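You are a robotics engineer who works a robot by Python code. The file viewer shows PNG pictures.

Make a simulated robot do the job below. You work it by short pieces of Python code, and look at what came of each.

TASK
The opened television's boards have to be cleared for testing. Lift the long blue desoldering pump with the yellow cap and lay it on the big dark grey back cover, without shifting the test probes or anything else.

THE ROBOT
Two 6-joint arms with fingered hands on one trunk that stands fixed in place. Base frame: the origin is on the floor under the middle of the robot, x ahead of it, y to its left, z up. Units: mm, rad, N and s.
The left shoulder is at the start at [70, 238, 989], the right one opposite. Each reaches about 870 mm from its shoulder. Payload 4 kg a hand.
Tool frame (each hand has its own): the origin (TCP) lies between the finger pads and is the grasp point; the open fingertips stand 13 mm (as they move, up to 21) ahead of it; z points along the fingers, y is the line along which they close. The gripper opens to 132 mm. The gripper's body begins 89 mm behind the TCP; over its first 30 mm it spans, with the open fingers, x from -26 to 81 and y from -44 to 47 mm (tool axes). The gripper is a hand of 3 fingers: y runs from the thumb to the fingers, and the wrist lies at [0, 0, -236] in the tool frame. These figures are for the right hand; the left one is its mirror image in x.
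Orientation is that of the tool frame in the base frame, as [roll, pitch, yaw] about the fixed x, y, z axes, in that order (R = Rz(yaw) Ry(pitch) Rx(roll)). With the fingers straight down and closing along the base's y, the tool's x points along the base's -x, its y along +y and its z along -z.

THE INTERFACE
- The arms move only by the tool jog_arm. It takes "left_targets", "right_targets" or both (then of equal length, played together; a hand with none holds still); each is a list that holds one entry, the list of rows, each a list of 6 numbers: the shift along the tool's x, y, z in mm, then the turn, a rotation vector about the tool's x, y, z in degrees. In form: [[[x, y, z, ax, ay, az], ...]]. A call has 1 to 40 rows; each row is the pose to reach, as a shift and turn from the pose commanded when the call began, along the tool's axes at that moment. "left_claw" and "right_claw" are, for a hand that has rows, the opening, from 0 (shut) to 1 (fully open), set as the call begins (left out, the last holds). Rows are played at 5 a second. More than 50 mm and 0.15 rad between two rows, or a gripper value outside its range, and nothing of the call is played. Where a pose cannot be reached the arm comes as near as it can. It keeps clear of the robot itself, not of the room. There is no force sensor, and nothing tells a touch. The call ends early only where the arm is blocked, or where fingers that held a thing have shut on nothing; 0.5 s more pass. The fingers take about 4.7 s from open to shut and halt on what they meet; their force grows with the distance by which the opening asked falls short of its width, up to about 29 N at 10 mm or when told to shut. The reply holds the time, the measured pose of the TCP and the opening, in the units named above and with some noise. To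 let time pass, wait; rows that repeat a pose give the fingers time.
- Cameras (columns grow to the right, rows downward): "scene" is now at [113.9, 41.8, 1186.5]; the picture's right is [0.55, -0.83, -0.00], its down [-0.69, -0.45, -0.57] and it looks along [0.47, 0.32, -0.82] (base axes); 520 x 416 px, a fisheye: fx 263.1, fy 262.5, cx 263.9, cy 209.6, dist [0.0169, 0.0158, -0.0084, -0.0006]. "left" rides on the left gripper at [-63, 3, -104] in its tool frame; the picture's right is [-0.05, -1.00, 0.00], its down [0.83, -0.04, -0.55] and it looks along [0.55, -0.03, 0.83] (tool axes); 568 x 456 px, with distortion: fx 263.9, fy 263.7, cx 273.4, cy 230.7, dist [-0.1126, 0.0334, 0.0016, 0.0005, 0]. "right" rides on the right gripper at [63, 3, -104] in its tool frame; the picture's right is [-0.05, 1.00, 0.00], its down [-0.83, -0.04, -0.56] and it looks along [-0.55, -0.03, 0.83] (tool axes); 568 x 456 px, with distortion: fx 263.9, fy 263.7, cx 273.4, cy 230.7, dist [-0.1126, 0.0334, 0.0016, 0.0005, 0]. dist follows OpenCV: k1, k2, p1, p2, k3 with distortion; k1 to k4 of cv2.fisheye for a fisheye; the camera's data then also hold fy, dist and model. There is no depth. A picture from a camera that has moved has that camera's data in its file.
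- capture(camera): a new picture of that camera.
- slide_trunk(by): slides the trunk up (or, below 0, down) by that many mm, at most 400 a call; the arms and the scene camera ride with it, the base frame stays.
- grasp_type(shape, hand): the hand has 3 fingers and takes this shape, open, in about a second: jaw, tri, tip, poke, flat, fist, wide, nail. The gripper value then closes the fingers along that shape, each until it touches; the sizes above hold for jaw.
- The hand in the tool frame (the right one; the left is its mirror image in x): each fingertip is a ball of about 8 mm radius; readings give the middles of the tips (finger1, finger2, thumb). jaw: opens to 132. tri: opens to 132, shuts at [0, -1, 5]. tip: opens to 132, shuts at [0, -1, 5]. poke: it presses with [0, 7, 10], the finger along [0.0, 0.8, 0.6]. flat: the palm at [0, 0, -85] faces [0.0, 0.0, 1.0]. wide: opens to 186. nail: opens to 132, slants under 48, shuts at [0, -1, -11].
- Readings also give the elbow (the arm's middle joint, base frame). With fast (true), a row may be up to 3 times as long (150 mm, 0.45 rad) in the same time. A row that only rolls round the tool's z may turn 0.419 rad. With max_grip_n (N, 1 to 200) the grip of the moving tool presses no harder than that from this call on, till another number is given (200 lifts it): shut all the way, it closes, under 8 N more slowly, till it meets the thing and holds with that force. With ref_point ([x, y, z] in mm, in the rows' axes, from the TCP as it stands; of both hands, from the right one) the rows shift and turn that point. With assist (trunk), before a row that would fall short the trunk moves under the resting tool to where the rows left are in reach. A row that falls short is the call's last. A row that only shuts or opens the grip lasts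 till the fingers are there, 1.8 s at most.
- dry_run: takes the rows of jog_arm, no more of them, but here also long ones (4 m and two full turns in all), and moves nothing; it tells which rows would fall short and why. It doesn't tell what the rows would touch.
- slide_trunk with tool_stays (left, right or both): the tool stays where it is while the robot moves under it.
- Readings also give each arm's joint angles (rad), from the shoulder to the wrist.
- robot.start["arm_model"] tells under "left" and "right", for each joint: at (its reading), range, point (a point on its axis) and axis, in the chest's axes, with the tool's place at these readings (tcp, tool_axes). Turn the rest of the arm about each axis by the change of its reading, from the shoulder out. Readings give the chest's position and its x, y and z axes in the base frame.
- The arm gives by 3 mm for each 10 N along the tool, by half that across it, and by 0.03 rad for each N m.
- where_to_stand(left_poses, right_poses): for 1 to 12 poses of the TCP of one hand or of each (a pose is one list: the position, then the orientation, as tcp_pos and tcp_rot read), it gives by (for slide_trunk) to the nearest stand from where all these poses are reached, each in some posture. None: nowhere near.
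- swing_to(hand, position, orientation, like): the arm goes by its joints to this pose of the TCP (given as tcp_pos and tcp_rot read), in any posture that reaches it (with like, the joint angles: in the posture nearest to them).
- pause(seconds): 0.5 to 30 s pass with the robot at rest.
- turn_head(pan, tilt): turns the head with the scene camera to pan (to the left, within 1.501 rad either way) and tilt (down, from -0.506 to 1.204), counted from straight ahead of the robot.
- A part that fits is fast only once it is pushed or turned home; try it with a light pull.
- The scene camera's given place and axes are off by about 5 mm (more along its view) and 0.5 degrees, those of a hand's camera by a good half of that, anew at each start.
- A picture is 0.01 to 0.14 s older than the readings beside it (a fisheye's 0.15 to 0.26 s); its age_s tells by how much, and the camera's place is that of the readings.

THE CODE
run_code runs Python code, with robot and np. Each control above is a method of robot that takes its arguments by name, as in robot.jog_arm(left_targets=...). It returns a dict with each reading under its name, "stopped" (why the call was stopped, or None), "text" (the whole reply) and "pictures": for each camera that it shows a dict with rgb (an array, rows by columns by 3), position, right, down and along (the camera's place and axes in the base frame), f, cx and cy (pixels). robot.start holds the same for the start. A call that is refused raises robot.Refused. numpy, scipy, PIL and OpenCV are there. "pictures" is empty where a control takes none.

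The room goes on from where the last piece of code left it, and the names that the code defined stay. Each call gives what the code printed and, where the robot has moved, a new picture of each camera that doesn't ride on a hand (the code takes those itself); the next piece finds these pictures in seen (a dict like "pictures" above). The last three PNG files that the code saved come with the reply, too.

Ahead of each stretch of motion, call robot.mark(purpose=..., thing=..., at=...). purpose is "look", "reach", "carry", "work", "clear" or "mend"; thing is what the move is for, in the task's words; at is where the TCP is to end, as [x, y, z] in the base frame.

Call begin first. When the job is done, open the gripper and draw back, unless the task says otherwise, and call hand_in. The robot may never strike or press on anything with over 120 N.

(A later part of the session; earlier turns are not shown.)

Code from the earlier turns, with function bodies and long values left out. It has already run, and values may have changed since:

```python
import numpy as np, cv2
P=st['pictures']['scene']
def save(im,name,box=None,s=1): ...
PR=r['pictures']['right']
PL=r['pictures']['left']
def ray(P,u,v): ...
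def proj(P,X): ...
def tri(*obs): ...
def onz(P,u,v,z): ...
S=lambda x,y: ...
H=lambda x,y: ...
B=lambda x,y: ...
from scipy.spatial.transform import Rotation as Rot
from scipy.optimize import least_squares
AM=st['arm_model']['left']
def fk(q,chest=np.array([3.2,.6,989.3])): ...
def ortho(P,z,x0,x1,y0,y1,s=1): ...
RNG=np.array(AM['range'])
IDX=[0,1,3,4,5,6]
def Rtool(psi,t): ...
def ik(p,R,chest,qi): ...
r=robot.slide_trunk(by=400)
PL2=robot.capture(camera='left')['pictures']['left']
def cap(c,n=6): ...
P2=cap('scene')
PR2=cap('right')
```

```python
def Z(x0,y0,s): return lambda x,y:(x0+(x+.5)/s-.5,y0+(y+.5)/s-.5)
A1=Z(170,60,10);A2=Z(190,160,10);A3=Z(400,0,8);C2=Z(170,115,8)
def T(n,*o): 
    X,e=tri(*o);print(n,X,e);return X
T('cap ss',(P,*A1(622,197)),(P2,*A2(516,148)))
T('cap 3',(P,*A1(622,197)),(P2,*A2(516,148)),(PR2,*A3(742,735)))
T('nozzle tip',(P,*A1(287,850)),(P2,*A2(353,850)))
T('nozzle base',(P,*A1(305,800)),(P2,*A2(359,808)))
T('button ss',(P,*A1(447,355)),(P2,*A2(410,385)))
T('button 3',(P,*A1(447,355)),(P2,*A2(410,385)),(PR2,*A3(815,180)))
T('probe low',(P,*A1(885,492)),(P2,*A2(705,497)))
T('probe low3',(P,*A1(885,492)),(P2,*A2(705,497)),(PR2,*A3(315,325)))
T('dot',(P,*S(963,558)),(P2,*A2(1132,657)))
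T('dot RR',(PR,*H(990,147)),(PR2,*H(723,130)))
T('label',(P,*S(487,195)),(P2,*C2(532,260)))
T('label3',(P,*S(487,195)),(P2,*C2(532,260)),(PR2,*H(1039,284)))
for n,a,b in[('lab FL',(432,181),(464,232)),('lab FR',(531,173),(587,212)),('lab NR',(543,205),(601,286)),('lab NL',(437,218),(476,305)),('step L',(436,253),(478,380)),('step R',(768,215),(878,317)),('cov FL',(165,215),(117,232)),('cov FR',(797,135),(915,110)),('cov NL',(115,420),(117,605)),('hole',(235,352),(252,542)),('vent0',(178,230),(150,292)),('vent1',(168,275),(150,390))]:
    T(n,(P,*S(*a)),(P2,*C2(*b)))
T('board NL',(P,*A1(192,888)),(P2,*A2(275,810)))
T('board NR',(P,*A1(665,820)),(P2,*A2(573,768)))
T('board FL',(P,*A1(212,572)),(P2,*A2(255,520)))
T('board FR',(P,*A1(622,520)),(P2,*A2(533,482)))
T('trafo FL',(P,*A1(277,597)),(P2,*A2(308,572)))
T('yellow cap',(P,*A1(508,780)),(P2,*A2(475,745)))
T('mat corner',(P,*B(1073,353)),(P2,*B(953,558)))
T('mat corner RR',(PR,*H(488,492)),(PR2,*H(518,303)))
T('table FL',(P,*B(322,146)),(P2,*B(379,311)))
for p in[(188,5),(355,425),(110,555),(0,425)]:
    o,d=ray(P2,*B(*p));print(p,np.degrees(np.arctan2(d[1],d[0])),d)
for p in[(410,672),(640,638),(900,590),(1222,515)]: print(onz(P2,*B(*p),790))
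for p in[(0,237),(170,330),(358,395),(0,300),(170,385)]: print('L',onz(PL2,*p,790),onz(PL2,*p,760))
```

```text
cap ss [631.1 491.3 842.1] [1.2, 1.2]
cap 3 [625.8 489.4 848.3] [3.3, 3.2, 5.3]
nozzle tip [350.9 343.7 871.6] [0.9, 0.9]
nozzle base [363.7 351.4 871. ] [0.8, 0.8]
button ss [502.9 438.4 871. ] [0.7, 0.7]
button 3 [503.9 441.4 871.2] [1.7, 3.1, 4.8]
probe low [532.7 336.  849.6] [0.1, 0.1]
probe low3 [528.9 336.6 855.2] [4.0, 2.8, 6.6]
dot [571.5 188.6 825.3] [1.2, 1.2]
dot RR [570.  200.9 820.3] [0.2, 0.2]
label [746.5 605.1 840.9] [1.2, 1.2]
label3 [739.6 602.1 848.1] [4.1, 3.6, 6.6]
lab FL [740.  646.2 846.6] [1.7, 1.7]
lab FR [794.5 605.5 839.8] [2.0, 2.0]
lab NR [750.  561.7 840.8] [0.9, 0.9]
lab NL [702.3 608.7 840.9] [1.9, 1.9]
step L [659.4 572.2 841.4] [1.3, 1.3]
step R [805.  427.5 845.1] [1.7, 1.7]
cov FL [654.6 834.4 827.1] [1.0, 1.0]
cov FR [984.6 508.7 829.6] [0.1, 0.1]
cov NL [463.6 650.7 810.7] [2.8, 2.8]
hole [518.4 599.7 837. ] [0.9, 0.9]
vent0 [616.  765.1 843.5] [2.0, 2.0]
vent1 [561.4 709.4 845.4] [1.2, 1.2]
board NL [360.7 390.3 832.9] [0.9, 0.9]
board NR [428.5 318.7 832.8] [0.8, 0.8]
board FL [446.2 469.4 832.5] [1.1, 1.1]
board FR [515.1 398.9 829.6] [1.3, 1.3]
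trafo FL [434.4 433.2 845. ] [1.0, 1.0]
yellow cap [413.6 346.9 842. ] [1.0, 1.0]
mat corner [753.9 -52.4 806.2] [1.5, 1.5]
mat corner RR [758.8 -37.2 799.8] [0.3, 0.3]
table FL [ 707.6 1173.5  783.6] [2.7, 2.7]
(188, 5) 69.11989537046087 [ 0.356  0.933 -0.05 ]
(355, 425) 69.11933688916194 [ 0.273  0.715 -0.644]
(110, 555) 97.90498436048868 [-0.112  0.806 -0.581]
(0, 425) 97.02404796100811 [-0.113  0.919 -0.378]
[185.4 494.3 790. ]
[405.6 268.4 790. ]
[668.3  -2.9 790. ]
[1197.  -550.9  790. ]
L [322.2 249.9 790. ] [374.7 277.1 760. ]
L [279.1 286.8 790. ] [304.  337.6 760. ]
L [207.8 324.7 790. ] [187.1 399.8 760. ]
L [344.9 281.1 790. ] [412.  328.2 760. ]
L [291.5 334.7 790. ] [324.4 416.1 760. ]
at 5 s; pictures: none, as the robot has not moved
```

```python
from scipy.interpolate import PchipInterpolator, CubicSpline
def pose(r): return np.array(r['left_tcp_pos']),Rot.from_euler('xyz',r['left_tcp_rot']).as_matrix()
def rows(p0,R0,poses):
    return [[*(R0.T@(p-p0)).round(2).tolist(),*np.degrees(Rot.from_matrix(R0.T@R).as_rotvec()).round(3).tolist()] for p,R in poses]
def slerp(Ra,Rb,s): return Ra@Rot.from_rotvec(s*Rot.from_matrix(Ra.T@Rb).as_rotvec()).as_matrix()
def bez(pts,s):
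    pts=[np.array(p,float) for p in pts]
    while len(pts)>1: pts=[(1-s)*a+s*b for a,b in zip(pts,pts[1:])]
    return pts[0]
def check(poses,r,ch=None):
    q=np.array(r['left_joint angles']);ch=np.array(r['chest position']) if ch is None else ch
    for p,R in poses:
        q,e=ik(p,R,ch,q);pts=fk(q,ch)[2]
        box=np.array([[x,y,z] for x in(-28,28) for y in(-70,70) for z in(13,-60)])@R.T+p
        print(p.round(),q.round(2),round(e,1),'elbow y-x',round(pts[3][1]-pts[3][0]),'hand maxsum',round((box[:,0]+box[:,1]).max()),'minz',round(box[:,2].min()))
p0,R0=pose(r)
R1=Rtool(28,15);p1=np.array([446,394,945.])
N=22;ss=[0.5*(i/N)+0.5*(0.5-0.5*np.cos(np.pi*i/N)) for i in range(1,N+1)]
poses=[(bez([p0,[240,262,900],[300,290,975],p1],s),slerp(R0,R1,s)) for s in ss]
check(poses,r)
rw=rows(p0,R0,poses)
print(robot.dry_run(left_targets=[rw])['text'])
```

```text
[248. 273. 749.] [-0.54  0.09  0.    1.83  0.03 -1.2   0.05] 0.0 elbow y-x 337 hand maxsum 621 minz 728
[248. 273. 763.] [-0.56  0.1   0.    1.89  0.04 -1.23  0.12] 0.0 elbow y-x 345 hand maxsum 622 minz 742
[248. 272. 779.] [-0.58  0.11  0.    1.95  0.05 -1.27  0.2 ] 0.0 elbow y-x 353 hand maxsum 624 minz 758
[249. 272. 796.] [-0.6   0.12  0.    2.02  0.06 -1.31  0.29] 0.0 elbow y-x 361 hand maxsum 627 minz 775
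[250. 272. 814.] [-0.61  0.13  0.    2.08  0.07 -1.35  0.39] 0.0 elbow y-x 369 hand maxsum 630 minz 792
[253. 272. 833.] [-0.62  0.15  0.    2.14  0.08 -1.39  0.51] 0.0 elbow y-x 377 hand maxsum 634 minz 810
[257. 274. 851.] [-0.62  0.18  0.    2.2   0.1  -1.43  0.64] 0.0 elbow y-x 385 hand maxsum 639 minz 827
[263. 276. 868.] [-0.62  0.21  0.    2.25  0.12 -1.47  0.77] 0.0 elbow y-x 392 hand maxsum 645 minz 844
[270. 280. 885.] [-0.6   0.25  0.    2.29  0.15 -1.52  0.92] 0.0 elbow y-x 399 hand maxsum 652 minz 860
[279. 285. 900.] [-0.58  0.29  0.    2.32  0.18 -1.55  1.08] 0.0 elbow y-x 405 hand maxsum 667 minz 874
[289. 291. 913.] [-0.55  0.35  0.    2.34  0.22 -1.59  1.24] 0.0 elbow y-x 410 hand maxsum 687 minz 888
[301. 298. 925.] [-0.51  0.4   0.    2.35  0.26 -1.61  1.4 ] 0.0 elbow y-x 413 hand maxsum 707 minz 899
[315. 306. 934.] [-0.47  0.46  0.    2.34  0.3  -1.63  1.55] 0.0 elbow y-x 413 hand maxsum 729 minz 908
[329. 315. 941.] [-0.42  0.5   0.    2.32  0.34 -1.64  1.69] 0.0 elbow y-x 411 hand maxsum 751 minz 916
[345. 325. 946.] [-0.37  0.54  0.    2.29  0.38 -1.65  1.81] 0.0 elbow y-x 406 hand maxsum 773 minz 922
[361. 335. 950.] [-0.32  0.57  0.    2.25  0.4  -1.65  1.92] 0.0 elbow y-x 399 hand maxsum 796 minz 925
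[377. 346. 951.] [-0.28  0.58  0.    2.21  0.42 -1.65  2.01] 0.0 elbow y-x 389 hand maxsum 818 minz 928
[393. 357. 951.] [-0.23  0.59  0.    2.15  0.43 -1.65  2.08] 0.0 elbow y-x 377 hand maxsum 840 minz 929
[408. 368. 951.] [-0.18  0.59  0.    2.1   0.44 -1.64  2.13] 0.0 elbow y-x 365 hand maxsum 860 minz 929
[422. 377. 949.] [-0.14  0.59  0.    2.04  0.44 -1.63  2.18] 0.0 elbow y-x 352 hand maxsum 879 minz 928
[435. 386. 947.] [-0.1   0.58  0.    1.99  0.43 -1.63  2.21] 0.0 elbow y-x 340 hand maxsum 896 minz 927
[446. 394. 945.] [-0.06  0.57  0.    1.94  0.43 -1.62  2.24] 0.0 elbow y-x 329 hand maxsum 910 minz 925
every row is in reach
left fingertips at the last pose, as now bent (base frame): [[421.0, 465.0, 945.0], [401.0, 454.0, 939.0], [481.0, 328.0, 943.0]]
at 5 s; pictures: scene
```

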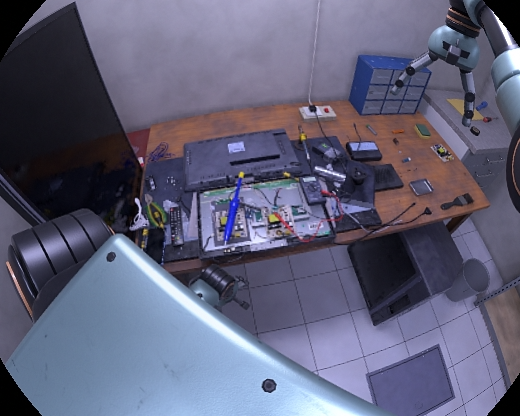

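```python
poses=[(bez([p0,[243,250,900],[335,280,975],p1],s),slerp(R0,R1,s)) for s in ss]
rw=rows(p0,R0,poses)
d=robot.dry_run(left_targets=[rw])['text'];print(d)
check(poses[4:12],r)
assert 'every row is in reach' in d
robot.mark(purpose='reach',thing='long blue desoldering pump with the yellow cap',at=p1.tolist())
r=robot.jog_arm(left_targets=[rw],left_claw=0.45)
print(r['text'])
L1=cap('left');P3=cap('scene')
save(L1['rgb'],'a.png',None,2.5)
```

```text
every row is in reach
left fingertips at the last pose, as now bent (base frame): [[421.0, 465.0, 945.0], [401.0, 454.0, 939.0], [481.0, 328.0, 943.0]]
[254. 267. 814.] [-0.6   0.1   0.    2.08  0.05 -1.36  0.38] 0.0 elbow y-x 357 hand maxsum 628 minz 792
[259. 266. 833.] [-0.6   0.11  0.    2.13  0.06 -1.4   0.49] 0.0 elbow y-x 361 hand maxsum 633 minz 810
[264. 267. 851.] [-0.6   0.13  0.    2.19  0.07 -1.45  0.61] 0.0 elbow y-x 364 hand maxsum 639 minz 827
[272. 269. 868.] [-0.58  0.15  0.    2.23  0.08 -1.5   0.74] 0.0 elbow y-x 367 hand maxsum 646 minz 844
[281. 272. 885.] [-0.56  0.18  0.    2.27  0.1  -1.55  0.88] 0.0 elbow y-x 369 hand maxsum 655 minz 860
[292. 276. 900.] [-0.53  0.22  0.    2.3   0.13 -1.59  1.02] 0.0 elbow y-x 370 hand maxsum 672 minz 874
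[304. 282. 913.] [-0.49  0.26  0.    2.31  0.16 -1.63  1.17] 0.0 elbow y-x 371 hand maxsum 693 minz 888
[317. 290. 925.] [-0.45  0.31  0.    2.31  0.2  -1.66  1.33] 0.0 elbow y-x 372 hand maxsum 714 minz 899
time: 9.8
left_tcp_pos: [445.5, 395.8, 946.8]
left_tcp_rot: [3.14, 0.263, -2.655]
left_width: 59.0
left_shape: jaw
left_fingertips: [[-11.7, 36.9, 5.1], [11.9, 37.8, 5.4], [0.1, -38.8, 4.2]]
left_joint angles: [-0.073, 0.592, 0.0, 1.969, 0.436, -1.623, 2.255]
left_elbow: [79.0, 417.2, 1118.6]
right_tcp_pos: [623.0, 9.6, 1365.5]
right_tcp_rot: [-3.139, -0.001, 3.14]
right_width: 132.0
right_shape: jaw
right_fingertips: [[11.1, 73.7, 4.8], [-11.4, 74.1, 5.3], [-0.7, -74.9, 4.2]]
right_joint angles: [1.841, -0.396, 0.0, 0.194, 0.113, -2.011, -1.14]
right_elbow: [348.4, -113.1, 1496.5]
left joints allow a turn about the tool's z of: [5.236, -0.698]
trunk travel left (down, up): [-834.0, 106.0]
chest position: [3.1, 3.7, 1387.0]
chest axes: [[1.0, 0.0, -0.0028], [0.0, 1.0, -0.0014], [0.0028, 0.0014, 1.0]]
head pan, tilt: [0.586, 0.963]
at 10 s; pictures: scene, a.png
```

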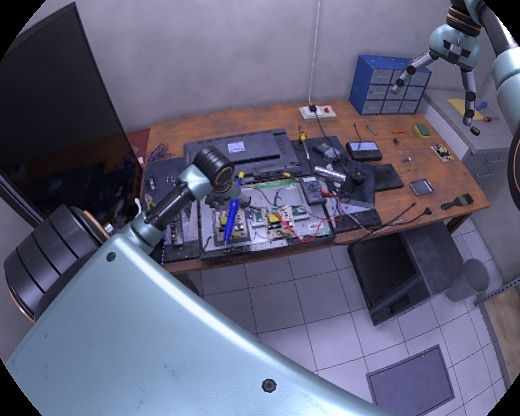

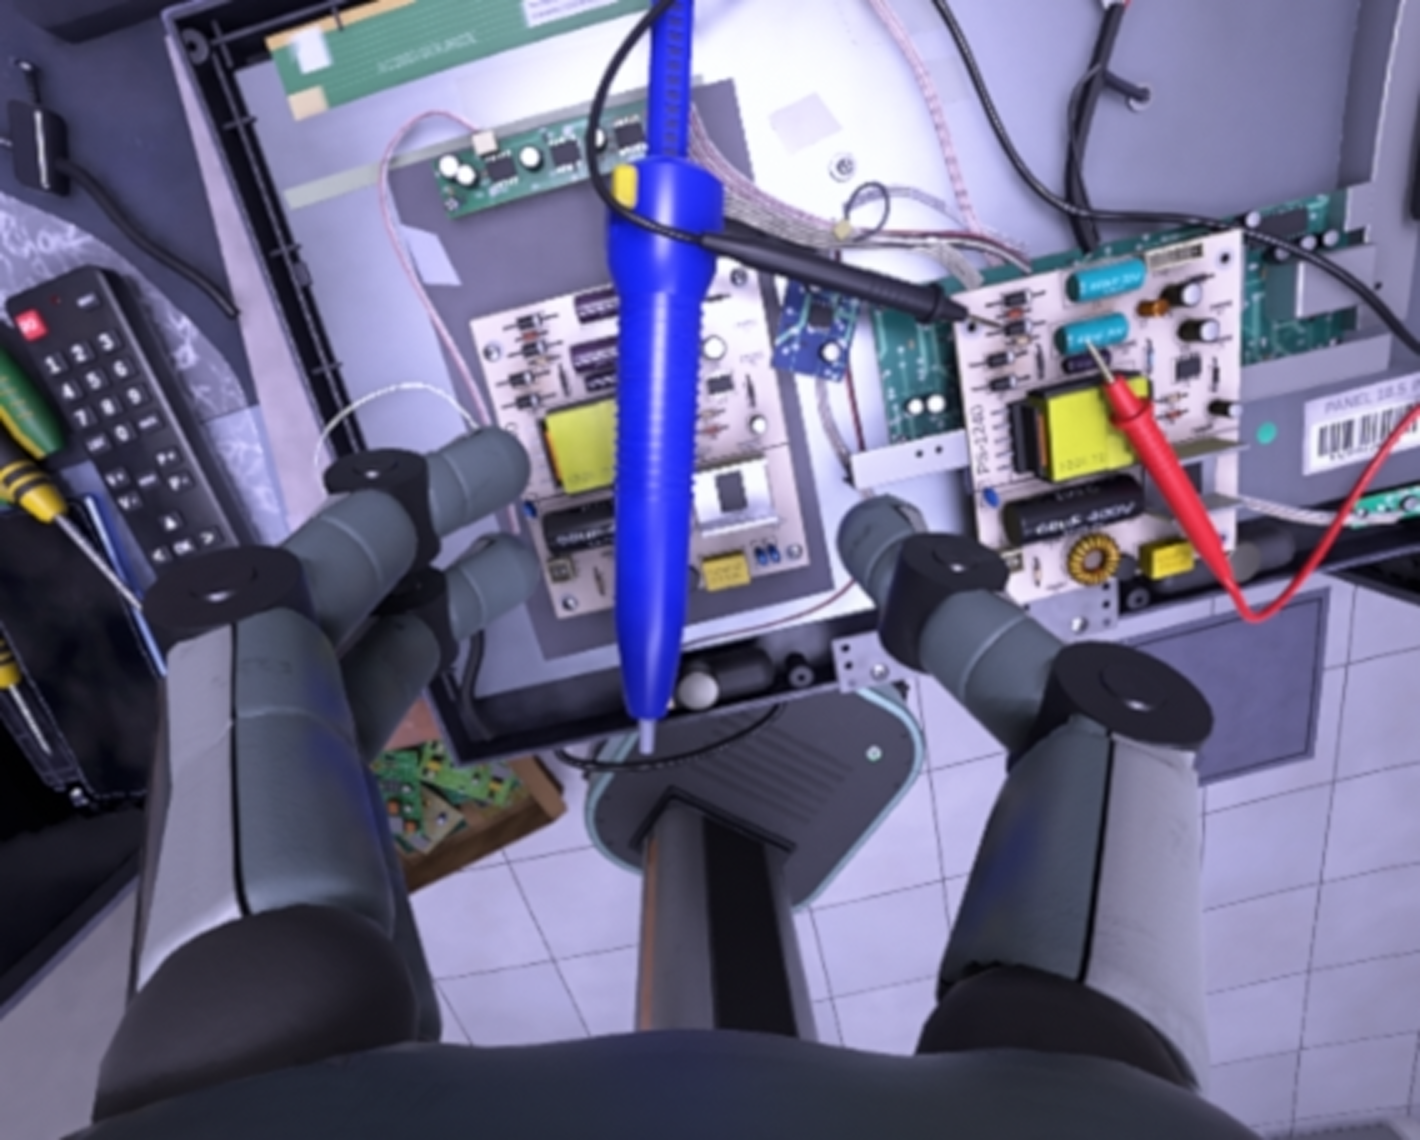

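```python
save(L1['rgb'],'a.png',(220,0,420,160),7)
save(L1['rgb'],'b.png',(180,100,340,310),6)
T('nozzle tip',(P,*A1(287,850)),(P2,*A2(353,850)),(L1,*B(646,752)))
T('nozzle base',(P,*A1(305,800)),(P2,*A2(359,808)),(L1,*B(648,716)))
T('button',(P,*A1(447,355)),(P2,*A2(410,385)),(PR2,*A3(815,180)),(L1,*B(625,183)))
T('probe low',(P,*A1(885,492)),(P2,*A2(705,497)),(PR2,*A3(315,325)),(L1,*B(965,313)))
T('probe tail',(P,*A1(535,390)),(PR2,*A3(690,188)),(L1,*B(703,238)))
T('dot',(P,*S(963,558)),(P2,*A2(1132,657)),(L1,*B(1266,433)))
T('board NL',(P,*A1(192,888)),(P2,*A2(275,810)),(L1,*B(557,620)))
T('board NR',(P,*A1(665,820)),(P2,*A2(573,768)),(L1,*B(808,565)))
T('board FL',(P,*A1(212,572)),(P2,*A2(255,520)),(L1,*B(472,322)))
T('trafo FL',(P,*A1(277,597)),(P2,*A2(308,572)),(L1,*B(546,412)))
T('trafo NL',(P,*A1(280,668)),(P2,*A2(312,648)),(L1,*B(567,494)))
T('yellow cap',(P,*A1(508,780)),(P2,*A2(475,745)),(L1,*B(726,574)))
print(L1['position'])
```

```text
nozzle tip [354.1 350.8 863.5] [1.8, 3.9, 4.0]
nozzle base [366.9 357.9 863.6] [1.6, 3.5, 3.4]
button [505.4 445.  868.3] [2.3, 4.9, 4.1, 3.5]
probe low [531.3 339.8 850.8] [4.2, 4.3, 6.8, 2.9]
probe tail [505.3 420.6 865.6] [4.4, 2.4, 2.6]
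dot [578.2 192.1 815.1] [3.7, 2.6, 3.8]
board NL [364.9 399.3 822.9] [1.7, 4.4, 4.2]
board NR [434.2 326.2 821.5] [2.8, 3.7, 3.7]
board FL [449.4 476.1 827.1] [0.7, 3.9, 3.9]
trafo FL [437.  438.7 840.1] [0.9, 3.2, 3.2]
trafo NL [415.8 418.9 839.7] [2.4, 3.5, 3.7]
yellow cap [417.9 354.2 832.8] [2.2, 4.0, 4.1]
[ 472.7  412.8 1065. ]
at 10 s; pictures: a.png, b.png
```

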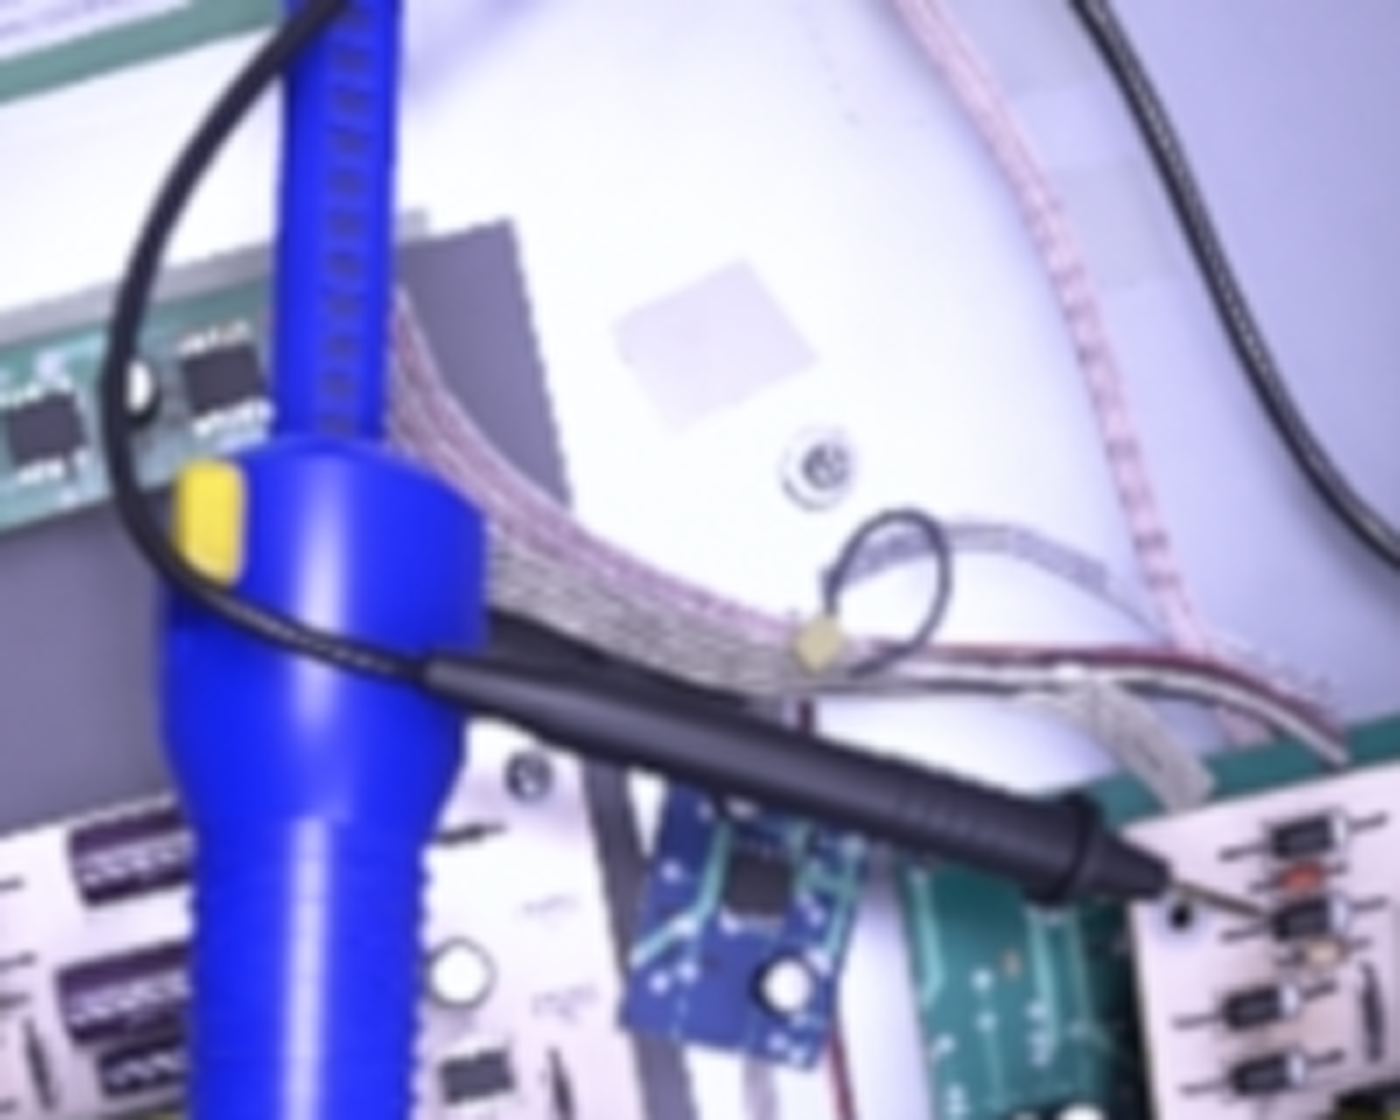

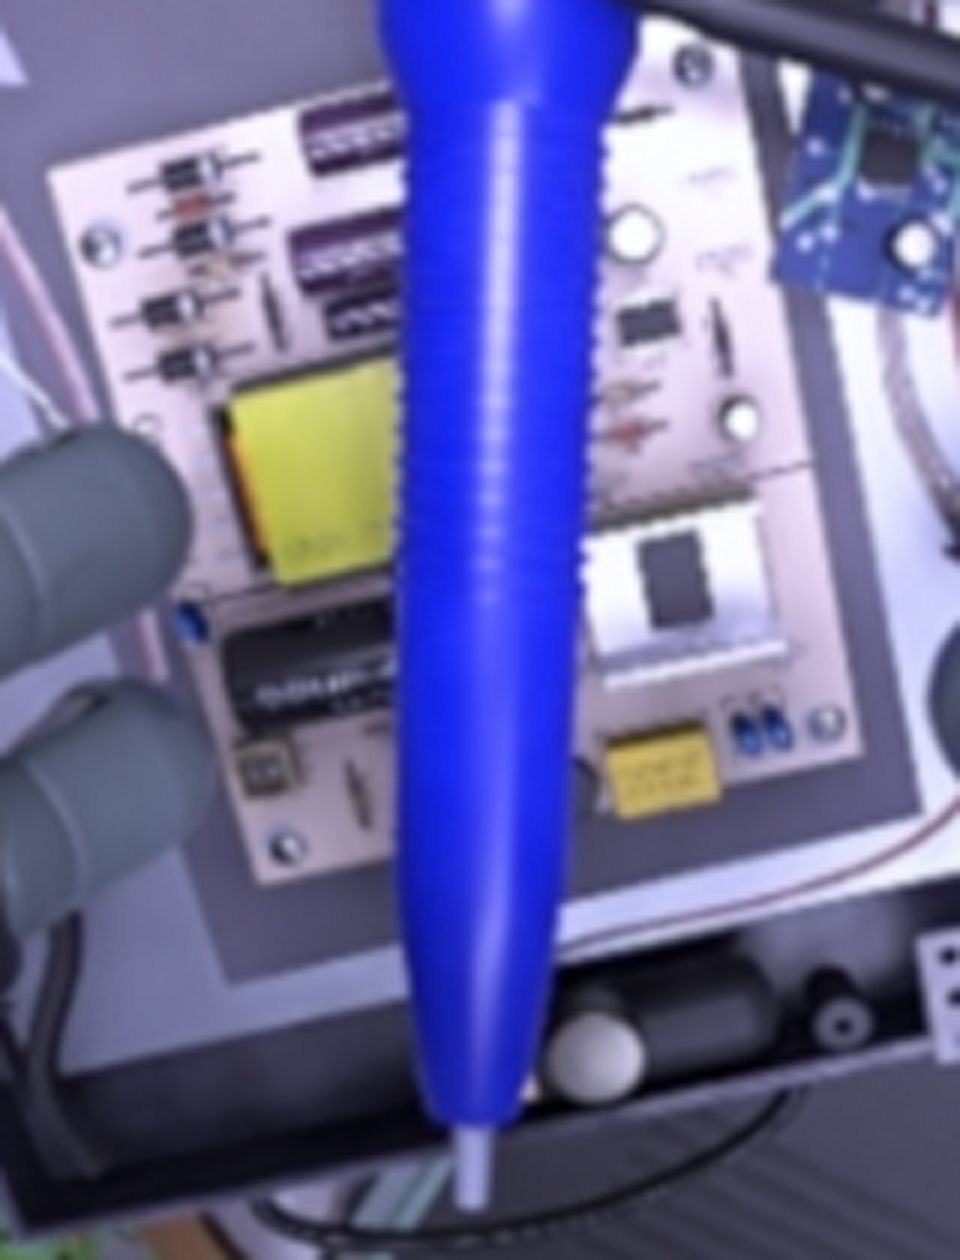

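```python
LA=Z(220,0,7);LB=Z(180,100,6)
V={'P':(P,'s'),'P2':(P2,'s'),'PR':(PR,'r'),'PR2':(PR2,'r'),'L1':(L1,'l'),'PL':(PL,'l'),'PL2':(PL2,'l')}
F={
'noz':{'P':A1(287,850),'P2':A2(353,850),'L1':LB(470,1207)},
'cap':{'P':A1(622,197),'P2':A2(516,148),'PR2':A3(742,735)},
'button':{'P':A1(447,355),'P2':A2(410,385),'PR2':A3(815,180),'L1':LA(208,520)},
'plow':{'P':A1(885,492),'P2':A2(705,497),'PR2':A3(305,328),'L1':LA(1168,882)},
'dot':{'P':S(963,558),'P2':A2(1132,657),'L1':B(1266,433),'PR':H(990,147),'PR2':H(723,130)},
'bNL':{'P':A1(192,888),'P2':A2(275,810),'L1':LB(260,884)},
'bNR':{'P':A1(665,820),'P2':A2(573,768),'L1':LB(862,755)},
'bFL':{'P':A1(212,572),'P2':A2(255,520),'L1':LB(48,170)},
'tFL':{'P':A1(277,597),'P2':A2(308,572),'L1':LB(230,396)},
'tNL':{'P':A1(280,668),'P2':A2(312,648),'L1':LB(280,587)},
'label':{'P':S(487,195),'P2':C2(532,260),'PR2':H(1039,284)},
'mat':{'P':B(1073,353),'P2':B(953,558),'PR':H(488,492),'PR2':H(518,303)},
'sticker':{'L1':LA(712,342),'PR2':A3(485,458)},
'tie':{'L1':LA(820,645),'PR2':A3(415,355)},
'bluecap':{'L1':LA(790,985),'PR2':A3(390,196),'P2':A2(605,560)},
'cap2':{'L1':LA(457,975),'PR2':A3(579,82)},
'teal1':{'L1':B(1107,279),'PR2':A3(148,482)},
'teal2':{'L1':B(1092,332),'PR2':A3(133,415)},
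'plug':{'P':B(1200,348),'P2':B(1069,526),'PR':H(325,652),'PR2':H(416,425)},
'redsw':{'P':S(1042,89),'P2':B(817,275),'PR2':H(803,574)},
'green':{'P':S(1055,199),'P2':B(812,364),'PR2':H(773,442)},
'bc':{'P':B(1102,222),'P2':B(1017,400),'PR':H(532,779),'PR2':H(537,544)},
'leg':{'PL':(283,268),'PL2':(291,187)},
}
def adj(Pc,e):
    Rc=np.stack([Pc['right'],Pc['down'],Pc['along']],1);Rn=Rc@Rot.from_rotvec(e[3:]).as_matrix()
    q=dict(Pc);q['position']=Pc['position']+Rc@e[:3];q['right'],q['down'],q['along']=Rn.T;return q
def BA(V,F,fixed=[]):
    names=list(F);X0=np.array([tri(*[(V[v][0],*uv) for v,uv in F[n].items()])[0] for n in names])
    ci={'s':0,'r':1,'l':2};vn=list(V)
    sig=np.array([[4,4,6]+[.008]*3,[2.5,2.5,3.5]+[.005]*3,[2.5,2.5,3.5]+[.005]*3]);sv=np.array([.5]*3+[.001]*3)
    def un(x):
        e=x[:18].reshape(3,6)*sig;ev=x[18:18+6*len(vn)].reshape(-1,6)*sv
        return {v:adj(V[v][0],e[ci[V[v][1]]]+ev[i]) for i,v in enumerate(vn)},x[18+6*len(vn):].reshape(-1,3),e
    def f(x):
        C,X,_=un(x);res=[x[:18+6*len(vn)]]
        for v in vn:
            ii=[i for i,n in enumerate(names) if v in F[n]]
            if ii: res.append((proj(C[v],X[ii])-np.array([F[names[i]][v] for i in ii])).ravel()/.5)
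        for v,Xf,uv,s in fixed: res.append((proj(C[v],Xf)[0]-uv)/s)
        return np.concatenate(res)
    s=least_squares(f,np.r_[np.zeros(18+6*len(vn)),X0.ravel()],loss='soft_l1',f_scale=2)
    C,X,e=un(s.x);cov=np.linalg.inv(s.jac.T@s.jac);sd=np.sqrt(np.diag(cov))[18+6*len(vn):].reshape(-1,3)
    print(e)
    for n,x,d in zip(names,X,sd): print(n,x.round(1),d.round(1),[round(float(np.linalg.norm(proj(C[v],x)[0]-uv)),1) for v,uv in F[n].items()])
    return C,dict(zip(names,X))
C,XX=BA(V,F)
def curve_z(Pa,pa,Pb,cb):
    cb=np.array(cb);t=np.arange(len(cb));cc=CubicSpline(t,cb)(np.linspace(0,t[-1],600))
    for p in pa:
        zs=np.arange(835,900,.5);Xs=np.array([onz(Pa,*p,z) for z in zs]);uv=proj(Pb,Xs)
        d=np.linalg.norm(uv[:,None]-cc[None],axis=2).min(1)
        print([ (Xs[i].tolist(),round(d[i],1)) for i in range(1,len(d)-1) if d[i]<=d[i-1] and d[i]<d[i+1] and d[i]<2])
leadL=[LA(*p) for p in[(1060,850),(800,770),(560,705),(425,675),(300,640),(200,595),(135,520),(117,400),(135,260),(210,125),(330,10)]]
leadR=[A3(*p) for p in[(305,328),(450,278),(600,222),(690,186),(760,155),(820,142),(852,170),(845,250),(800,350),(740,450),(660,545),(560,630),(430,686)]]
curve_z(C['L1'],leadL,C['PR2'],leadR)
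print('P');curve_z(C['L1'],leadL[:7],C['P'],[A1(*p) for p in[(885,492),(750,455),(620,415),(535,390),(470,372),(430,358)]])
```

```text
2.5 842.2] [2.1 2.1 2.8] [0.4, 0.6, 0.1]
label [744.  617.9 838.3] [3.  3.7 3.8] [0.3, 0.3, 0.3]
mat [762.8 -39.9 795.5] [2.9 2.2 3.4] [0.3, 1.0, 0.6, 0.3]
sticker [559.1 416.1 821.3] [2.2 2.1 3.1] [0.0, 0.0]
tie [535.8 386.8 826.9] [2.1 2.1 3. ] [0.1, 0.3]
bluecap [500.7 368.2 829.1] [2.1 2.  2.9] [0.1, 0.2, 0.1]
cap2 [480.1 404.2 836.2] [2.1 2.1 3.1] [0.1, 0.2]
teal1 [564.2 309.5 850.1] [2.1 2.  2.7] [0.1, 0.2]
teal2 [549.1 302.9 849.4] [2.1 2.  2.7] [0.1, 0.3]
plug [ 939.4 -207.6  788.1] [3.6 2.9 3.4] [0.2, 1.0, 0.2, 0.1]
redsw [1261.2  430.9  817.7] [6.9 4.6 5.6] [0.5, 0.2, 0.3]
green [965.9 311.4 837.1] [3.8 3.  4. ] [0.2, 0.4, 0.1]
bc [1189.4  -42.7  785.3] [5.  3.2 3.9] [0.6, 0.5, 0.5, 0.1]
leg [253.7 629.7   7.6] [3.1 7.7 7. ] [0.2, 0.4]
[([529.8, 350.8, 836.5], np.float64(0.4)), ([529.3, 351.3, 838.5], np.float64(0.3)), ([528.9, 351.7, 840.0], np.float64(0.2)), ([528.4, 352.3, 842.0], np.float64(0.1)), ([528.0, 352.7, 843.5], np.float64(0.1)), ([527.7, 353.1, 845.0], np.float64(0.1)), ([527.3, 353.5, 846.5], np.float64(0.1)), ([526.9, 353.9, 848.0], np.float64(0.1)), ([526.6, 354.2, 849.0], np.float64(0.2)), ([526.3, 354.6, 850.5], np.float64(0.2)), ([525.9, 355.0, 852.0], np.float64(0.2)), ([525.5, 355.4, 853.5], np.float64(0.3)), ([524.9, 356.1, 856.0], np.float64(0.4)), ([524.6, 356.3, 857.0], np.float64(0.4)), ([524.0, 357.0, 859.5], np.float64(0.5)), ([523.6, 357.4, 861.0], np.float64(0.6)), ([522.6, 358.5, 865.0], np.float64(0.7)), ([522.3, 358.8, 866.0], np.float64(0.7)), ([522.1, 359.0, 867.0], np.float64(0.7)), ([521.7, 359.4, 868.5], np.float64(0.8)), ([521.3, 359.8, 870.0], np.float64(0.9)), ([520.9, 360.3, 871.5], np.float64(0.9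)), ([520.7, 360.5, 872.5], np.float64(0.9)), ([520.0, 361.2, 875.0], np.float64(1.0)), ([519.8, 361.5, 876.0], np.float64(1.0)), ([519.4, 361.9, 877.5], np.float64(1.1)), ([519.0, 362.3, 879.0], np.float64(1.2)), ([518.6, 362.7, 880.5], np.float64(1.2)), ([518.4, 363.0, 881.5], np.float64(1.2)), ([518.0, 363.4, 883.0], np.float64(1.3)), ([517.6, 363.8, 884.5], np.float64(1.3)), ([517.2, 364.2, 886.0], np.float64(1.4)), ([516.6, 364.9, 888.5], np.float64(1.5)), ([516.1, 365.4, 890.5], np.float64(1.5)), ([515.7, 365.8, 892.0], np.float64(1.6)), ([514.7, 366.9, 896.0], np.float64(1.7)), ([514.3, 367.3, 897.5], np.float64(1.8))]
[([520.6, 382.2, 836.5], np.float64(0.3)), ([520.1, 382.5, 839.0], np.float64(0.3)), ([519.9, 382.7, 840.0], np.float64(0.3)), ([519.4, 382.9, 842.0], np.float64(0.2)), ([519.2, 383.1, 843.0], np.float64(0.2)), ([519.0, 383.2, 844.0], np.float64(0.1)), ([518.8, 383.3, 845.0], np.float64(0.1)), ([518.6, 383.5, 846.0], np.float64(0.1)), ([518.4, 383.6, 847.0], np.float64(0.1)), ([518.1, 383.7, 848.0], np.float64(0.1)), ([517.9, 383.9, 849.0], np.float64(0.1)), ([517.6, 384.1, 850.5], np.float64(0.1)), ([517.2, 384.3, 852.5], np.float64(0.2)), ([517.0, 384.5, 853.5], np.float64(0.2)), ([516.8, 384.6, 854.5], np.float64(0.2)), ([516.5, 384.7, 855.5], np.float64(0.3)), ([516.3, 384.9, 856.5], np.float64(0.3)), ([516.1, 385.0, 857.5], np.float64(0.3)), ([515.4, 385.5, 861.0], np.float64(0.4)), ([515.1, 385.6, 862.0], np.float64(0.5)), ([514.6, 385.9, 864.5], np.float64(0.5)), ([514.4, 386.1, 865.5], np.float64(0.5)), ([514.1, 386.3, 867.0], np.float64(0.6)), ([513.9, 386.4, 868.0], np.float64(0.6)), ([513.5, 386.6, 869.5], np.float64(0.7)), ([512.5, 387.3, 874.5], np.float64(0.8))]
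[([512.1, 409.8, 835.5], np.float64(0.3)), ([512.0, 409.8, 836.5], np.float64(0.3)), ([511.8, 409.8, 837.5], np.float64(0.2)), ([511.6, 409.8, 838.5], np.float64(0.2)), ([511.4, 409.9, 839.5], np.float64(0.2)), ([511.3, 409.9, 840.5], np.float64(0.2)), ([511.1, 409.9, 841.5], np.float64(0.1)), ([510.8, 409.9, 843.0], np.float64(0.1)), ([510.6, 409.9, 844.0], np.float64(0.0)), ([510.5, 409.9, 845.0], np.float64(0.0)), ([510.3, 409.9, 846.0], np.float64(0.0)), ([510.0, 410.0, 847.5], np.float64(0.1)), ([509.8, 410.0, 849.0], np.float64(0.1)), ([509.6, 410.0, 850.0], np.float64(0.1)), ([509.4, 410.0, 851.0], np.float64(0.2)), ([509.1, 410.0, 853.0], np.float64(0.2)), ([508.9, 410.0, 854.0], np.float64(0.3)), ([508.6, 410.1, 855.5], np.float64(0.3)), ([508.3, 410.1, 857.5], np.float64(0.3)), ([507.5, 410.1, 862.0], np.float64(0.5)), ([506.8, 410.2, 866.0], np.float64(0.6)), ([506.0, 410.2, 870.5], np.float64(0.7)), ([505.8, 410.3, 871.5], np.float64(0.8)), ([505.2, 410.3, 875.0], np.float64(0.8)), ([504.5, 410.3, 879.0], np.float64(0.9)), ([504.3, 410.4, 880.0], np.float64(0.9)), ([503.7, 410.4, 883.5], np.float64(0.9)), ([502.9, 410.5, 888.0], np.float64(1.0)), ([502.2, 410.5, 892.0], np.float64(1.0)), ([501.4, 410.6, 896.5], np.float64(1.1))]
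[([506.9, 424.8, 835.5], np.float64(0.1)), ([506.7, 424.8, 837.0], np.float64(0.1)), ([506.4, 424.7, 839.0], np.float64(0.1)), ([506.1, 424.6, 840.5], np.float64(0.2)), ([506.0, 424.5, 841.5], np.float64(0.2)), ([505.7, 424.4, 843.5], np.float64(0.3)), ([505.4, 424.3, 845.5], np.float64(0.3)), ([505.0, 424.2, 848.0], np.float64(0.4)), ([504.7, 424.1, 850.0], np.float64(0.4)), ([504.4, 424.0, 852.0], np.float64(0.4)), ([504.0, 423.8, 854.5], np.float64(0.5)), ([503.7, 423.7, 856.5], np.float64(0.5)), ([503.4, 423.6, 858.5], np.float64(0.6)), ([503.0, 423.5, 861.0], np.float64(0.6)), ([502.7, 423.4, 863.0], np.float64(0.6)), ([502.4, 423.3, 865.0], np.float64(0.6)), ([502.0, 423.1, 867.5], np.float64(0.7)), ([501.7, 423.0, 869.5], np.float64(0.7)), ([501.4, 422.9, 871.5], np.float64(0.7)), ([501.0, 422.8, 874.0], np.float64(0.7)), ([500.7, 422.7, 876.0], np.float64(0.7)), ([500.4, 422.6, 878.0], np.float64(0.8)), ([500.0, 422.4, 880.5], np.float64(0.9)), ([499.7, 422.3, 882.5], np.float64(1.0)), ([499.3, 422.2, 885.0], np.float64(1.1)), ([499.0, 422.1, 887.0], np.float64(1.2)), ([498.7, 422.0, 889.0], np.float64(1.4))]
[([502.8, 439.1, 835.5], np.float64(0.2)), ([502.6, 438.9, 837.0], np.float64(0.2)), ([502.4, 438.7, 838.5], np.float64(0.2)), ([502.2, 438.6, 840.0], np.float64(0.2)), ([502.0, 438.4, 841.5], np.float64(0.1)), ([501.8, 438.2, 843.0], np.float64(0.1)), ([501.5, 438.0, 845.0], np.float64(0.1)), ([501.3, 437.8, 846.5], np.float64(0.1)), ([501.1, 437.7, 848.0], np.float64(0.1)), ([501.0, 437.5, 849.0], np.float64(0.1)), ([500.9, 437.4, 850.0], np.float64(0.1)), ([500.7, 437.2, 851.5], np.float64(0.1)), ([500.5, 437.1, 852.5], np.float64(0.1)), ([500.3, 437.0, 854.0], np.float64(0.1)), ([500.1, 436.8, 855.5], np.float64(0.1)), ([499.8, 436.5, 858.0], np.float64(0.0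)), ([499.6, 436.3, 859.5], np.float64(0.1)), ([499.4, 436.2, 861.0], np.float64(0.1)), ([499.2, 436.0, 862.5], np.float64(0.1)), ([499.0, 435.8, 864.0], np.float64(0.2)), ([498.8, 435.6, 865.5], np.float64(0.3)), ([498.5, 435.4, 867.5], np.float64(0.4)), ([498.3, 435.2, 869.0], np.float64(0.5)), ([498.1, 435.1, 870.5], np.float64(0.6)), ([497.9, 434.9, 872.0], np.float64(0.7))]
[([501.1, 451.2, 836.5], np.float64(1.7)), ([501.0, 451.0, 837.5], np.float64(1.7)), ([500.8, 450.8, 839.0], np.float64(1.6)), ([500.6, 450.5, 840.5], np.float64(1.6)), ([500.4, 450.3, 842.0], np.float64(1.6)), ([500.2, 450.0, 843.5], np.float64(1.5)), ([500.0, 449.8, 845.0], np.float64(1.5)), ([499.9, 449.6, 846.0], np.float64(1.5)), ([499.7, 449.3, 847.5], np.float64(1.4)), ([499.5, 449.1, 849.0], np.float64(1.3)), ([499.3, 448.8, 850.5], np.float64(1.3)), ([499.1, 448.6, 852.0], np.float64(1.2)), ([498.9, 448.3, 853.5], np.float64(1.1)), ([497.6, 446.6, 864.0], np.float64(0.0))]
[([500.4, 455.5, 864.5], np.float64(0.1))]
[([509.4, 462.8, 863.0], np.float64(0.1))]
[([522.6, 468.9, 858.0], np.float64(0.1))]
[([538.4, 469.8, 853.5], np.float64(0.0))]
[([552.7, 464.2, 855.5], np.float64(0.0)), ([552.3, 463.9, 856.5], np.float64(0.1))]
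P
[([526.6, 354.2, 849.0], np.float64(0.1))]
[([516.5, 384.7, 855.5], np.float64(0.0))]
[([507.5, 410.1, 862.0], np.float64(0.0))]
[([502.3, 423.2, 865.5], np.float64(0.0))]
[([498.4, 435.3, 868.0], np.float64(0.0))]
[([496.9, 445.7, 869.0], np.float64(0.1))]
[([500.3, 455.3, 865.5], np.float64(1.1))]
at 10 s; pictures: none, as the robot has not moved
```

```python
for n in list(XX)[:10]: print(n,XX[n].round(1))
from scipy.ndimage import map_coordinates
def blue(Pc):
    im=Pc['rgb'].astype(float);return (im[...,2]-.5*(im[...,0]+im[...,1]))
def edges(Pc,O,a,s,rmax=26):
    c=O+a*s;n=np.cross(a,c-Pc['position']);n/=np.linalg.norm(n)
    t=np.arange(-rmax,rmax,.1);uv=proj(Pc,c+t[:,None]*n)
    h,w=Pc['rgb'].shape[:2]
    if uv.min()<0 or uv[:,0].max()>w-1 or uv[:,1].max()>h-1: return None
    b=map_coordinates(blue(Pc),[uv[:,1],uv[:,0]],order=1);th=(np.percentile(b,85)+20)/2
    if b.max()<100: return None
    i=np.where(b>th)[0];return t[i[0]],t[i[-1]],n,c
O=XX['noz'].copy();a=XX['cap']-O;print(np.linalg.norm(a));a/=np.linalg.norm(a);print(a)
for s in(20,35,50,70,90,110,130,145,160,175,185,200,215,240,270,290):
    out=[]
    for v in('L1','P','P2','PR2'):
        e=edges(C[v],O,a,s)
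        out.append('      -     ' if e is None else f'{(e[0]+e[1])/2:5.1f} d{e[1]-e[0]:5.1f}')
    print(s,(O+a*s).round(1),' | '.join(out))
lft=np.cross([0,0,1],a);lft/=np.linalg.norm(lft);up=np.cross(a,lft)
pf=lambda X:((np.array(X)-O)@np.stack([a,lft,up],1)).round(1)
for X in[XX['button'],XX['plow'],[507.5,410.1,862],[502.3,423.2,865.5],[498.4,435.3,868],[497.2,446,867],[500.4,455.5,864.5],[509.4,462.8,863],[522.6,468.9,858],[538.4,469.8,854],[552.7,464.2,855.5],XX['tFL'],XX['tNL'],XX['cap2'],XX['tie']]: print(pf(X))
for p in[(590,540),(755,495),(610,685),(788,650)]: print('heatsink',pf(onz(C['L1'],*LB(*p),842)))
```

```text
noz [351.7 354.8 866.2]
cap [627.8 501.  839.9]
button [503.9 449.1 865.6]
plow [530.  342.3 850.6]
dot [571.3 200.2 819.5]
bNL [363.  403.2 825.2]
bNR [431.6 330.7 825.2]
bFL [446.2 480.8 827.9]
tFL [433.3 441.2 842.7]
tNL [413.  422.5 842.2]
313.5180661941576
[ 0.881  0.466 -0.084]
20 [369.3 364.1 864.6]   0.4 d 14.3 |   0.9 d 16.1 |   0.4 d 17.4 |       -     
35 [382.5 371.1 863.3]   0.1 d 19.4 |   1.1 d 19.2 |   0.4 d 20.2 |       -     
50 [395.7 378.1 862. ]   0.3 d 22.9 |   0.6 d 21.4 |   0.7 d 22.3 |       -     
70 [413.4 387.4 860.4]   0.5 d 23.0 |   0.1 d 21.3 |   0.4 d 22.9 |       -     
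90 [431.  396.7 858.7]   0.8 d 24.1 |   0.7 d 23.2 |  -0.8 d 21.1 |       -     
110 [448.6 406.1 857. ]   0.6 d 23.2 |   0.6 d 23.0 |   0.2 d 23.0 |       -     
130 [466.2 415.4 855.3]   1.0 d 24.2 |   0.4 d 23.2 |   0.8 d 24.0 |       -     
145 [479.4 422.4 854.1]   1.2 d 24.1 |   1.4 d 24.5 |   1.1 d 24.6 |       -     
160 [492.6 429.4 852.8]   1.6 d 31.0 |   2.4 d 28.8 |   0.9 d 31.1 |   2.2 d 29.0
175 [505.8 436.4 851.5]  -3.1 d 25.5 |   1.0 d 30.0 |   1.2 d 28.9 |   0.3 d 27.0
185 [514.6 441.  850.7]  -2.8 d 23.9 |  -0.7 d 27.6 |  -1.8 d 22.9 |   0.2 d 27.3
200 [527.8 448.  849.4]   1.4 d 12.7 |   2.5 d 17.8 |   0.3 d 18.2 |   0.1 d 13.2
215 [541.1 455.  848.2]   1.4 d 12.0 |  -0.0 d 14.5 |   0.5 d 17.3 |   0.1 d 12.9
240 [563.1 466.7 846.1]       -      |   0.2 d 14.2 |   0.6 d 17.2 |       -     
270 [589.5 480.7 843.6]       -      |   0.0 d 13.8 |   1.0 d 16.6 |  -0.2 d 13.2
290 [607.1 490.  841.9]       -      |   0.5 d 12.0 |   1.1 d 16.0 |  -0.3 d 12.9
[178.1  12.2  14.4]
[152.5 -94.5  -2.9]
[163.3 -24.    9.5]
[164.6 -10.   13.1]
[166.6   2.5  15.8]
[170.6  12.5  15.2]
[178.   19.4  13.3]
[189.5  21.7  12.7]
[204.4  20.9   9. ]
[219.1  14.3   6.2]
[228.9   2.7   8.5]
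[114.1  38.2 -14. ]
[ 87.5  31.2 -16.7]
[138.6 -16.4 -18.4]
[180.3 -57.9 -24.2]
heatsink [ 96.3 -12.7 -16.2]
heatsink [103.9 -35.6 -15.6]
heatsink [ 75.2 -16.8 -18. ]
heatsink [ 81.7 -42.3 -17.4]
at 10 s; pictures: none, as the robot has not moved
```

```python
def Rg(psi,t,roll,ax): return Rot.from_rotvec(np.radians(roll)*np.array(ax)).as_matrix()@Rtool(psi,t)
RG=Rg(27.9,15,17,a)
G=O+a*124+lft*.8
pG=G-RG@np.array([0,-.6,4.7])
p0,R0=pose(r);p1=pG-RG[:,2]*36
def ease(N): return [0.5*(i/N)+0.5*(0.5-0.5*np.cos(np.pi*i/N)) for i in range(1,N+1)]
poses=[(bez([p0,p1-RG[:,2]*25,p1],s),slerp(R0,RG,s)) for s in ease(7)]
check(poses[-1:]+[(pG,RG)],r)
for b,l,ro in[(10,1,-4),(25,8,-3),(32,38,8)]:
    Rr=Rg(27.9,15,ro,a);check([(G-a*b+lft*l-Rr@np.array([0,-.6,4.7]),Rr)],r)
robot.mark(purpose='reach',thing='long blue desoldering pump with the yellow cap',at=pG.round(1).tolist())
r=robot.jog_arm(left_targets=[rows(p0,R0,poses)],left_claw=0.36)
def brief(r): print({k:r[k] for k in('stopped','left_tcp_pos','left_tcp_rot','left_width','left_fingertips','left_elbow','left_joint angles','chest position')})
brief(r);print(p1,Rot.from_matrix(RG).as_euler('xyz'))
L2=cap('left');rL2=r
save(L2['rgb'],'a.png',None,2.5)
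```

```text
[456. 399. 894.] [ 0.05  0.24  0.    1.72 -0.14 -1.67  1.97] 0.0 elbow y-x 200 hand maxsum 927 minz 854
[460. 412. 860.] [ 0.05  0.25  0.    1.6  -0.12 -1.55  1.99] 0.0 elbow y-x 202 hand maxsum 944 minz 821
[450. 410. 861.] [-0.11  0.53  0.    1.71  0.44 -1.33  2.15] 0.0 elbow y-x 330 hand maxsum 929 minz 837
[433. 409. 862.] [-0.16  0.55  0.    1.77  0.43 -1.34  2.18] 0.0 elbow y-x 349 hand maxsum 912 minz 839
[414. 431. 863.] [-0.16  0.5   0.    1.78  0.23 -1.46  2.14] 0.0 elbow y-x 335 hand maxsum 916 minz 834
{'stopped': None, 'left_tcp_pos': [455.1, 397.1, 893.7], 'left_tcp_rot': [2.836, 0.245, -2.75], 'left_width': 46.4, 'left_fingertips': [[-12.4, 31.9, 5.6], [12.0, 30.5, 4.8], [-0.2, -32.2, 3.8]], 'left_elbow': [117.6, 312.3, 1077.7], 'left_joint angles': [0.047, 0.243, 0.0, 1.735, -0.134, -1.674, 1.981], 'chest position': [3.1, 3.2, 1387.0]}
[456.091 398.929 893.635] [ 2.836  0.247 -2.757]
at 12 s; pictures: scene, a.png
```

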